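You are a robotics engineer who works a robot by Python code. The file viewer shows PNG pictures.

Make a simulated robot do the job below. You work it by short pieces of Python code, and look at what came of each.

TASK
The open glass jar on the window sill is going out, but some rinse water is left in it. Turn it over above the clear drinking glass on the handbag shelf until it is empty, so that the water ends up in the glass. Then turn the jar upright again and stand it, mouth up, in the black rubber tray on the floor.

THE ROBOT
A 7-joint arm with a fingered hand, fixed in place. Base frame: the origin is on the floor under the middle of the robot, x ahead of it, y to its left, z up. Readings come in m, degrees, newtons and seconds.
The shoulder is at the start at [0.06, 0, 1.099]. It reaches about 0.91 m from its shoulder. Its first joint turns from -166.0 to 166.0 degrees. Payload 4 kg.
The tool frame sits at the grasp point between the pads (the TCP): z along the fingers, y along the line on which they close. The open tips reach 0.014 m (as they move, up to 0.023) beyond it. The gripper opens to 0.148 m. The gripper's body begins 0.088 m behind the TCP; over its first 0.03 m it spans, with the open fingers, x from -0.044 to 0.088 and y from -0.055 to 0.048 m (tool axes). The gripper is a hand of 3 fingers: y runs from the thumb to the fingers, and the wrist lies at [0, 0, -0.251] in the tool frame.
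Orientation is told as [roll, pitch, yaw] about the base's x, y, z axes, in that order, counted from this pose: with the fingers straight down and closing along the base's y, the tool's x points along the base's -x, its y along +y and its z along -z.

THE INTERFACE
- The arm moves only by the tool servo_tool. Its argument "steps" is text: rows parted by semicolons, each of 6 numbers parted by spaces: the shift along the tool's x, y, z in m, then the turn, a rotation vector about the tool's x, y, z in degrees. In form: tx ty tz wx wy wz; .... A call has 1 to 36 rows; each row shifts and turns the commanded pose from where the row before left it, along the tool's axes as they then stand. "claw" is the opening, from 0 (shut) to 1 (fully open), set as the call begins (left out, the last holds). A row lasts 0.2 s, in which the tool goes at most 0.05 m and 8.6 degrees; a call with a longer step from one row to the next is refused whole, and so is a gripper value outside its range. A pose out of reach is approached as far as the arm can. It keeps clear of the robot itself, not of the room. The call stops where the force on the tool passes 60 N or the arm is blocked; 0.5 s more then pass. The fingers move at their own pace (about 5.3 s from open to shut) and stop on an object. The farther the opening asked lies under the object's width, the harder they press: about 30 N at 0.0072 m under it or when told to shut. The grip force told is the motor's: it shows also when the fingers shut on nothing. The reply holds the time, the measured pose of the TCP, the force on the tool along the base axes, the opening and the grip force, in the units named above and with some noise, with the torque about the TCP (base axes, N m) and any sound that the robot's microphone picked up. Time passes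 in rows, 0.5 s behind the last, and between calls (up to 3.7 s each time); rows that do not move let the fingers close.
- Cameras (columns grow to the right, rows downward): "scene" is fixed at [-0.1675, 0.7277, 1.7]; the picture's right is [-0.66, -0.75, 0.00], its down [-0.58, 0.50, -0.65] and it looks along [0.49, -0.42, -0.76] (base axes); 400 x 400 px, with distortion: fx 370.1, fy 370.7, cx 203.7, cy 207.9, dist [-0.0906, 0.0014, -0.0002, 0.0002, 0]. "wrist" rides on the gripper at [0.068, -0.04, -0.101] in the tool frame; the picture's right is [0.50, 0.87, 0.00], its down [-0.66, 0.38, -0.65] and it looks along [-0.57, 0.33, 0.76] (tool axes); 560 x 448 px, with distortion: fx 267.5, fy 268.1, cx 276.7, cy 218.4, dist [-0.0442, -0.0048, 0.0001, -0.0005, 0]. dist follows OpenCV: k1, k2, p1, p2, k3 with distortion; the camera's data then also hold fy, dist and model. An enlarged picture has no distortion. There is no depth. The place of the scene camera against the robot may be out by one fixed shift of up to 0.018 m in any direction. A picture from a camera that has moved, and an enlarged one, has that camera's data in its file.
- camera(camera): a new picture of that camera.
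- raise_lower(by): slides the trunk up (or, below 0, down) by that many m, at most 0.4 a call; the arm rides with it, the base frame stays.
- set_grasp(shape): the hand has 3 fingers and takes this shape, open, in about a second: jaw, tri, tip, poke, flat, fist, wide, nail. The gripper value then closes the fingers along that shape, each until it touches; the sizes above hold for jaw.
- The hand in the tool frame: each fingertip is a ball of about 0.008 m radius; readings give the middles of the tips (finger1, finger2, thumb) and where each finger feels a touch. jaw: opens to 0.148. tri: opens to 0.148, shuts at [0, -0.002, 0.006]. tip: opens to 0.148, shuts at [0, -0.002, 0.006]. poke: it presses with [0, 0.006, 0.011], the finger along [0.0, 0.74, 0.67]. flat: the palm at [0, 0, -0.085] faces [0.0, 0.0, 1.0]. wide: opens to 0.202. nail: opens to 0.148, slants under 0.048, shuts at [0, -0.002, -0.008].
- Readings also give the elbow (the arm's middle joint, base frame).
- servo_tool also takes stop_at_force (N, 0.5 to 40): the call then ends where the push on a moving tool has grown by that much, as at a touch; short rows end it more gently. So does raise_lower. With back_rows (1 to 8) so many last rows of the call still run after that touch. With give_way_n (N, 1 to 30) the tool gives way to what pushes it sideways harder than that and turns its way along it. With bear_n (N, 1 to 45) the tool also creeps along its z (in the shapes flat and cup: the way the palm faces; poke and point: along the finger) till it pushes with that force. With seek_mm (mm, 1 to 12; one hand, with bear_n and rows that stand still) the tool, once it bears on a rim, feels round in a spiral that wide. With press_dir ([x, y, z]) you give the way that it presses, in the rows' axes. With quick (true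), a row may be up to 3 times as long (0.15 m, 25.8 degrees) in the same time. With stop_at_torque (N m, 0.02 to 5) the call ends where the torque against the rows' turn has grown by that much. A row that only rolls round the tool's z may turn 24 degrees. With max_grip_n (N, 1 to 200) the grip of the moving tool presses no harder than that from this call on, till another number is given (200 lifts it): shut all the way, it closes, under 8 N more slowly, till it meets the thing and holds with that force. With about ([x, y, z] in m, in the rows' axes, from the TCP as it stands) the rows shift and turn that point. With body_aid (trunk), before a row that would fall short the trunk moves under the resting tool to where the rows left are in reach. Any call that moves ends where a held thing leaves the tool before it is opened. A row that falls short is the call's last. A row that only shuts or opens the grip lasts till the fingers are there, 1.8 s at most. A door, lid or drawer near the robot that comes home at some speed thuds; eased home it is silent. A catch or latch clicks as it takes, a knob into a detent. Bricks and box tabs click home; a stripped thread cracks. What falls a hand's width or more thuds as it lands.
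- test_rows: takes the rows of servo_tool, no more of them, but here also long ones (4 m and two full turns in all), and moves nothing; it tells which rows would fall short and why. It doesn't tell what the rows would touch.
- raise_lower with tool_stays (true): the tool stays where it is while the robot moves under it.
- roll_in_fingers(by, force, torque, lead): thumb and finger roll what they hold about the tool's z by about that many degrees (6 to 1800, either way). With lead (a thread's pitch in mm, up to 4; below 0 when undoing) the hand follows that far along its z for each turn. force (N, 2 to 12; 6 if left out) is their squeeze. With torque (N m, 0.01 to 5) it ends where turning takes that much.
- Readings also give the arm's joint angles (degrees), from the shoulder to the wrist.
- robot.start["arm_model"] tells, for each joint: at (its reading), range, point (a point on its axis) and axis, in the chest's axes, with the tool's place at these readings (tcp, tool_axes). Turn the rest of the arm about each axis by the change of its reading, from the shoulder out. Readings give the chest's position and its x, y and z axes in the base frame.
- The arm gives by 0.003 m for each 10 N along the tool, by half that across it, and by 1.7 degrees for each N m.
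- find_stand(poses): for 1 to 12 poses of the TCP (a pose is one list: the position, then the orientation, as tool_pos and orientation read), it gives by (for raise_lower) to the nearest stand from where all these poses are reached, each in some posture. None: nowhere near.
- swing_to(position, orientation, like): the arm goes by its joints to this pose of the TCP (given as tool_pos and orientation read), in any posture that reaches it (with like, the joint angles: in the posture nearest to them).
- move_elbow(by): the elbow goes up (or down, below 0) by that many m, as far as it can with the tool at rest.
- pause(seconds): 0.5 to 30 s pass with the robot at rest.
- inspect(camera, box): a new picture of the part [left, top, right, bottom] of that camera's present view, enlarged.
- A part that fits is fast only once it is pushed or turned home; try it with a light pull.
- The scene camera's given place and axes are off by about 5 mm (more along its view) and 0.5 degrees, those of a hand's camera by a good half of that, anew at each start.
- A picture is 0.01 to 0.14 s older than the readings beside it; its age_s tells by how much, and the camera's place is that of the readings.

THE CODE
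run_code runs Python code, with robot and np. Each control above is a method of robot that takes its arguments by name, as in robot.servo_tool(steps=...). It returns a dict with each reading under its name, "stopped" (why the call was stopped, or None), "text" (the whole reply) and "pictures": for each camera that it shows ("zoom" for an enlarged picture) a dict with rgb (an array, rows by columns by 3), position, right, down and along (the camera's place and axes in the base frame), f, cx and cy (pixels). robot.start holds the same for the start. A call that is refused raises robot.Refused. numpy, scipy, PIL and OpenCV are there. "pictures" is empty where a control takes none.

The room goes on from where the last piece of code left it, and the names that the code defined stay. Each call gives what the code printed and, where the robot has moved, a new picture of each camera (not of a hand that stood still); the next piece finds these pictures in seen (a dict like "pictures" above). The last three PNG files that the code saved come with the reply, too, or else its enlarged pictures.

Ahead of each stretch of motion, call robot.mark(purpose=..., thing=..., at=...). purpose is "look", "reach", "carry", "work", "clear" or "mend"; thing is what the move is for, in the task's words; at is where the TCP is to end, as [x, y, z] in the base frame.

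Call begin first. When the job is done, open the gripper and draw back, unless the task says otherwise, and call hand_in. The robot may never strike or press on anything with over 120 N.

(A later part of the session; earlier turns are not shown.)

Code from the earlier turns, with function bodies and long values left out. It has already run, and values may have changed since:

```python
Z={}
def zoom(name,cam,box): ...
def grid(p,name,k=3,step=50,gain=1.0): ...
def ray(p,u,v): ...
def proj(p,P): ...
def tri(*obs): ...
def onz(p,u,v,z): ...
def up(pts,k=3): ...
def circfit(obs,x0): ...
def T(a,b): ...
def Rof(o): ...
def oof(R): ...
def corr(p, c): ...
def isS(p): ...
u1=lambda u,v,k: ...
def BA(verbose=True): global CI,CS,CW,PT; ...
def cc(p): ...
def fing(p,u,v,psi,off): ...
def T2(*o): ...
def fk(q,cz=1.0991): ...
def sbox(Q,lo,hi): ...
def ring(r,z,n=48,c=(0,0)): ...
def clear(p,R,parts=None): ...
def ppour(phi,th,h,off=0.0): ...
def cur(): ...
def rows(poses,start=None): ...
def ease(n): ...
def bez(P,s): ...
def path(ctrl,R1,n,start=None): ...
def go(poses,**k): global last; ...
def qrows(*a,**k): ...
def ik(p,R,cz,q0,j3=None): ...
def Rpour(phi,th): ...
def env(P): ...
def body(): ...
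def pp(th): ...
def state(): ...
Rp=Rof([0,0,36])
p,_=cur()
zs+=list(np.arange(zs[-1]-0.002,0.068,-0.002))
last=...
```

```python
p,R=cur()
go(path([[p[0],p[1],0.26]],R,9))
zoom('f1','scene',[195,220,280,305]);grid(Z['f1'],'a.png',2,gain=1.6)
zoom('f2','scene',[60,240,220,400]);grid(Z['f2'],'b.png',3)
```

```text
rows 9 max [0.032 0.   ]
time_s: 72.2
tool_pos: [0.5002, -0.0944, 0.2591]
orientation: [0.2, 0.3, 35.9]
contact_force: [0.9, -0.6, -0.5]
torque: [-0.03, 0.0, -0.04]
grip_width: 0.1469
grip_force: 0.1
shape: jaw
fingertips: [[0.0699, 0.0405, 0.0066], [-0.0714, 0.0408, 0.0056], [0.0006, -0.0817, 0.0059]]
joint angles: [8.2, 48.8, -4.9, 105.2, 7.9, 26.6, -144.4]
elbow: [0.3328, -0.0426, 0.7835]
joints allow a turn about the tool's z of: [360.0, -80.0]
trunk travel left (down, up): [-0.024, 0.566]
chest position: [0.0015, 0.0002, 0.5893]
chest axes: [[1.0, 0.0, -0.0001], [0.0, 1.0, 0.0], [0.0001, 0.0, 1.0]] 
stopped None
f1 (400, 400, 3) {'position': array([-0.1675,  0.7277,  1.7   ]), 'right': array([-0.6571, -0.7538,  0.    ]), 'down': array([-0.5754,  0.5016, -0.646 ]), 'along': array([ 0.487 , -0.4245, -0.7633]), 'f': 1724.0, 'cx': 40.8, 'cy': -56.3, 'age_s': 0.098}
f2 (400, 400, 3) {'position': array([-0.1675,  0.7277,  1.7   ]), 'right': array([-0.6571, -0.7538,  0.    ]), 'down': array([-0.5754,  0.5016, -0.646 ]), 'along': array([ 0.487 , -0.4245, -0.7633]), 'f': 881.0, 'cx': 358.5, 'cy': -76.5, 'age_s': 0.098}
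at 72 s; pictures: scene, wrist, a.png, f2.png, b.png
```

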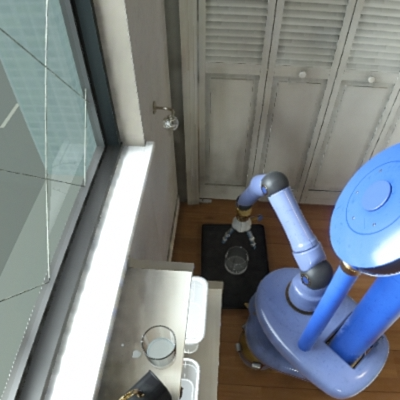

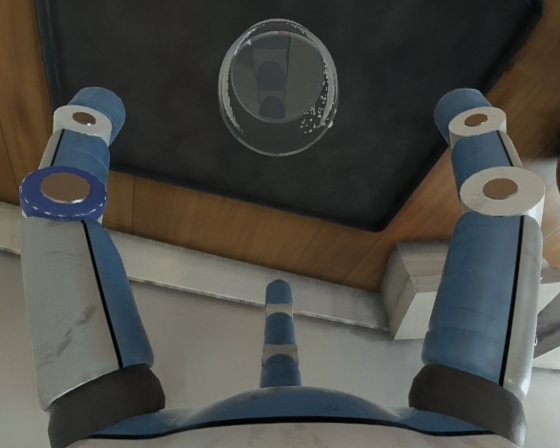

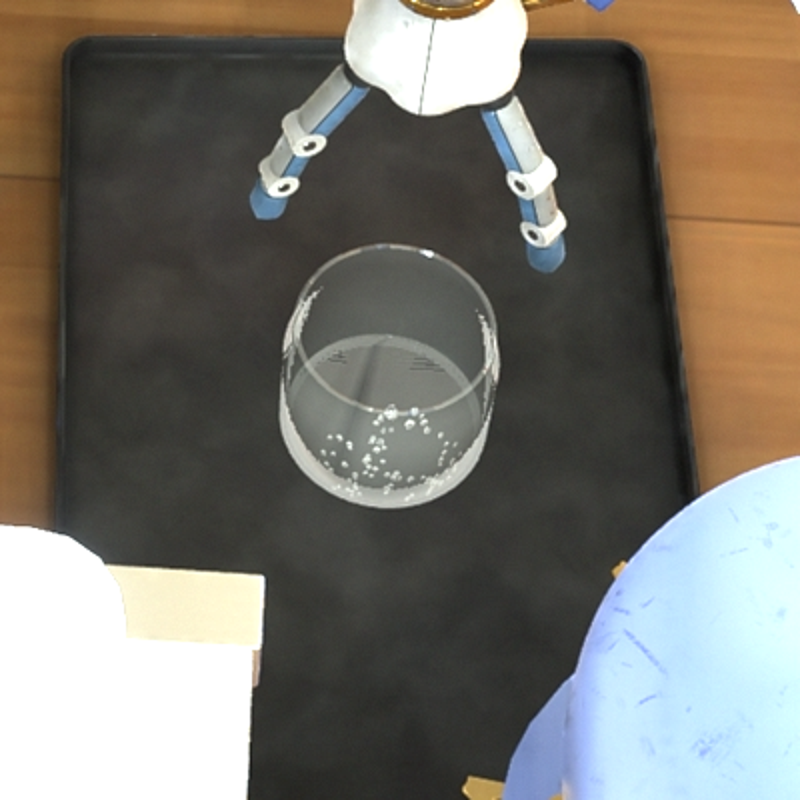

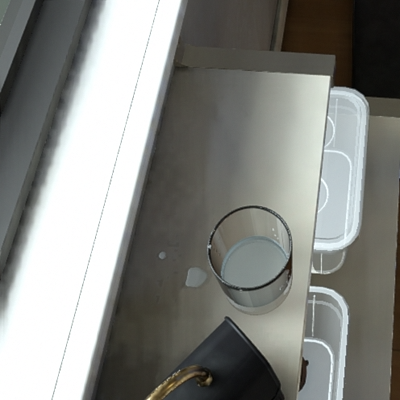

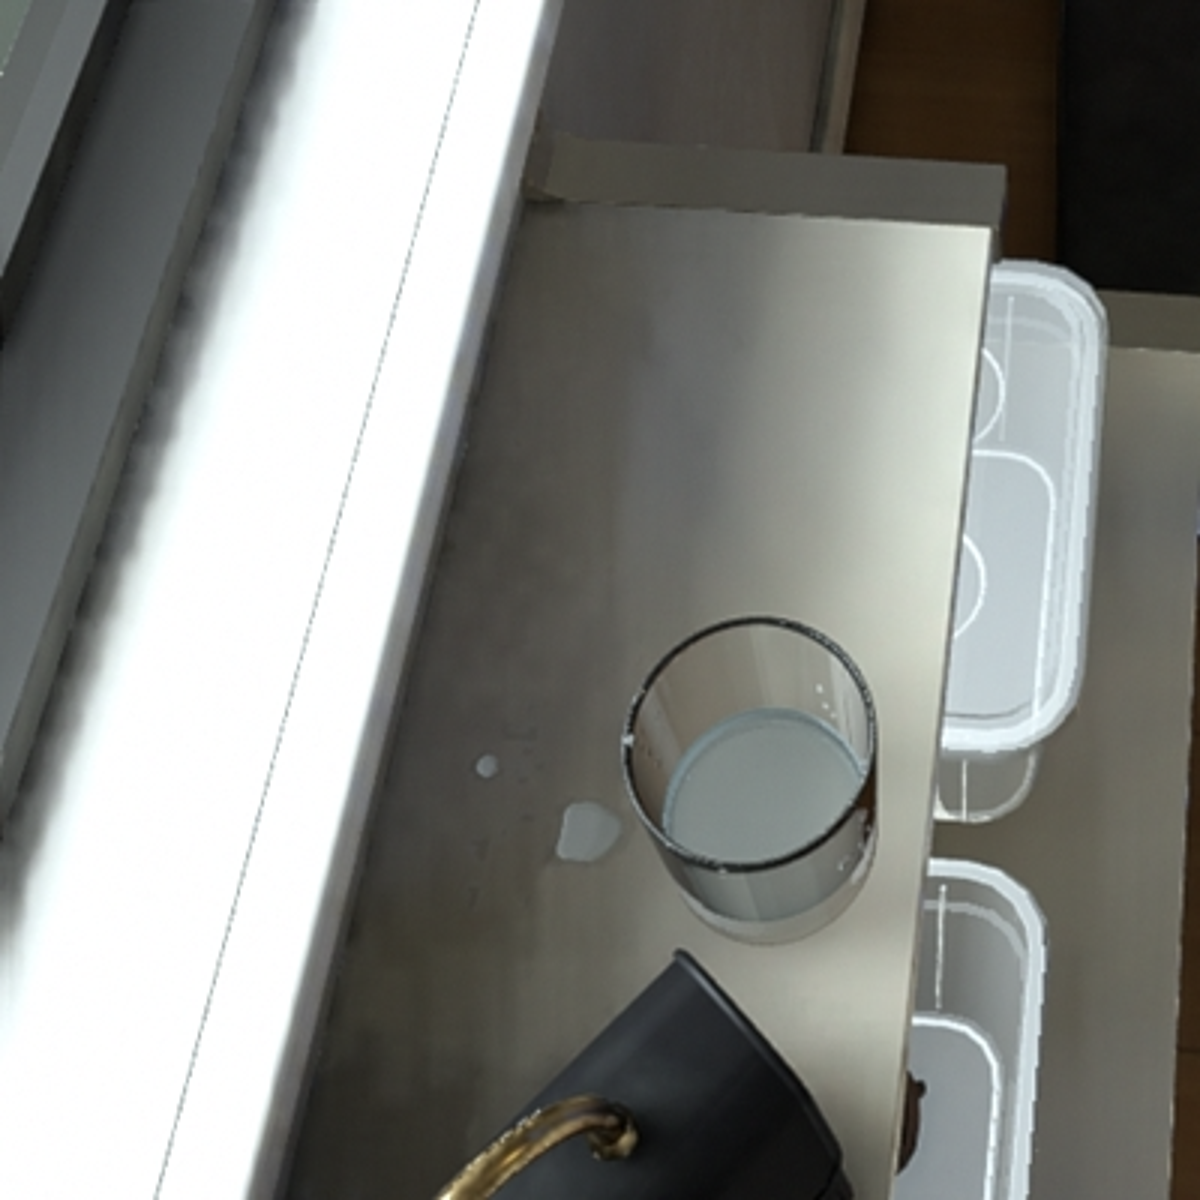

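Request:
hand_in()

```text
Handed in.
```

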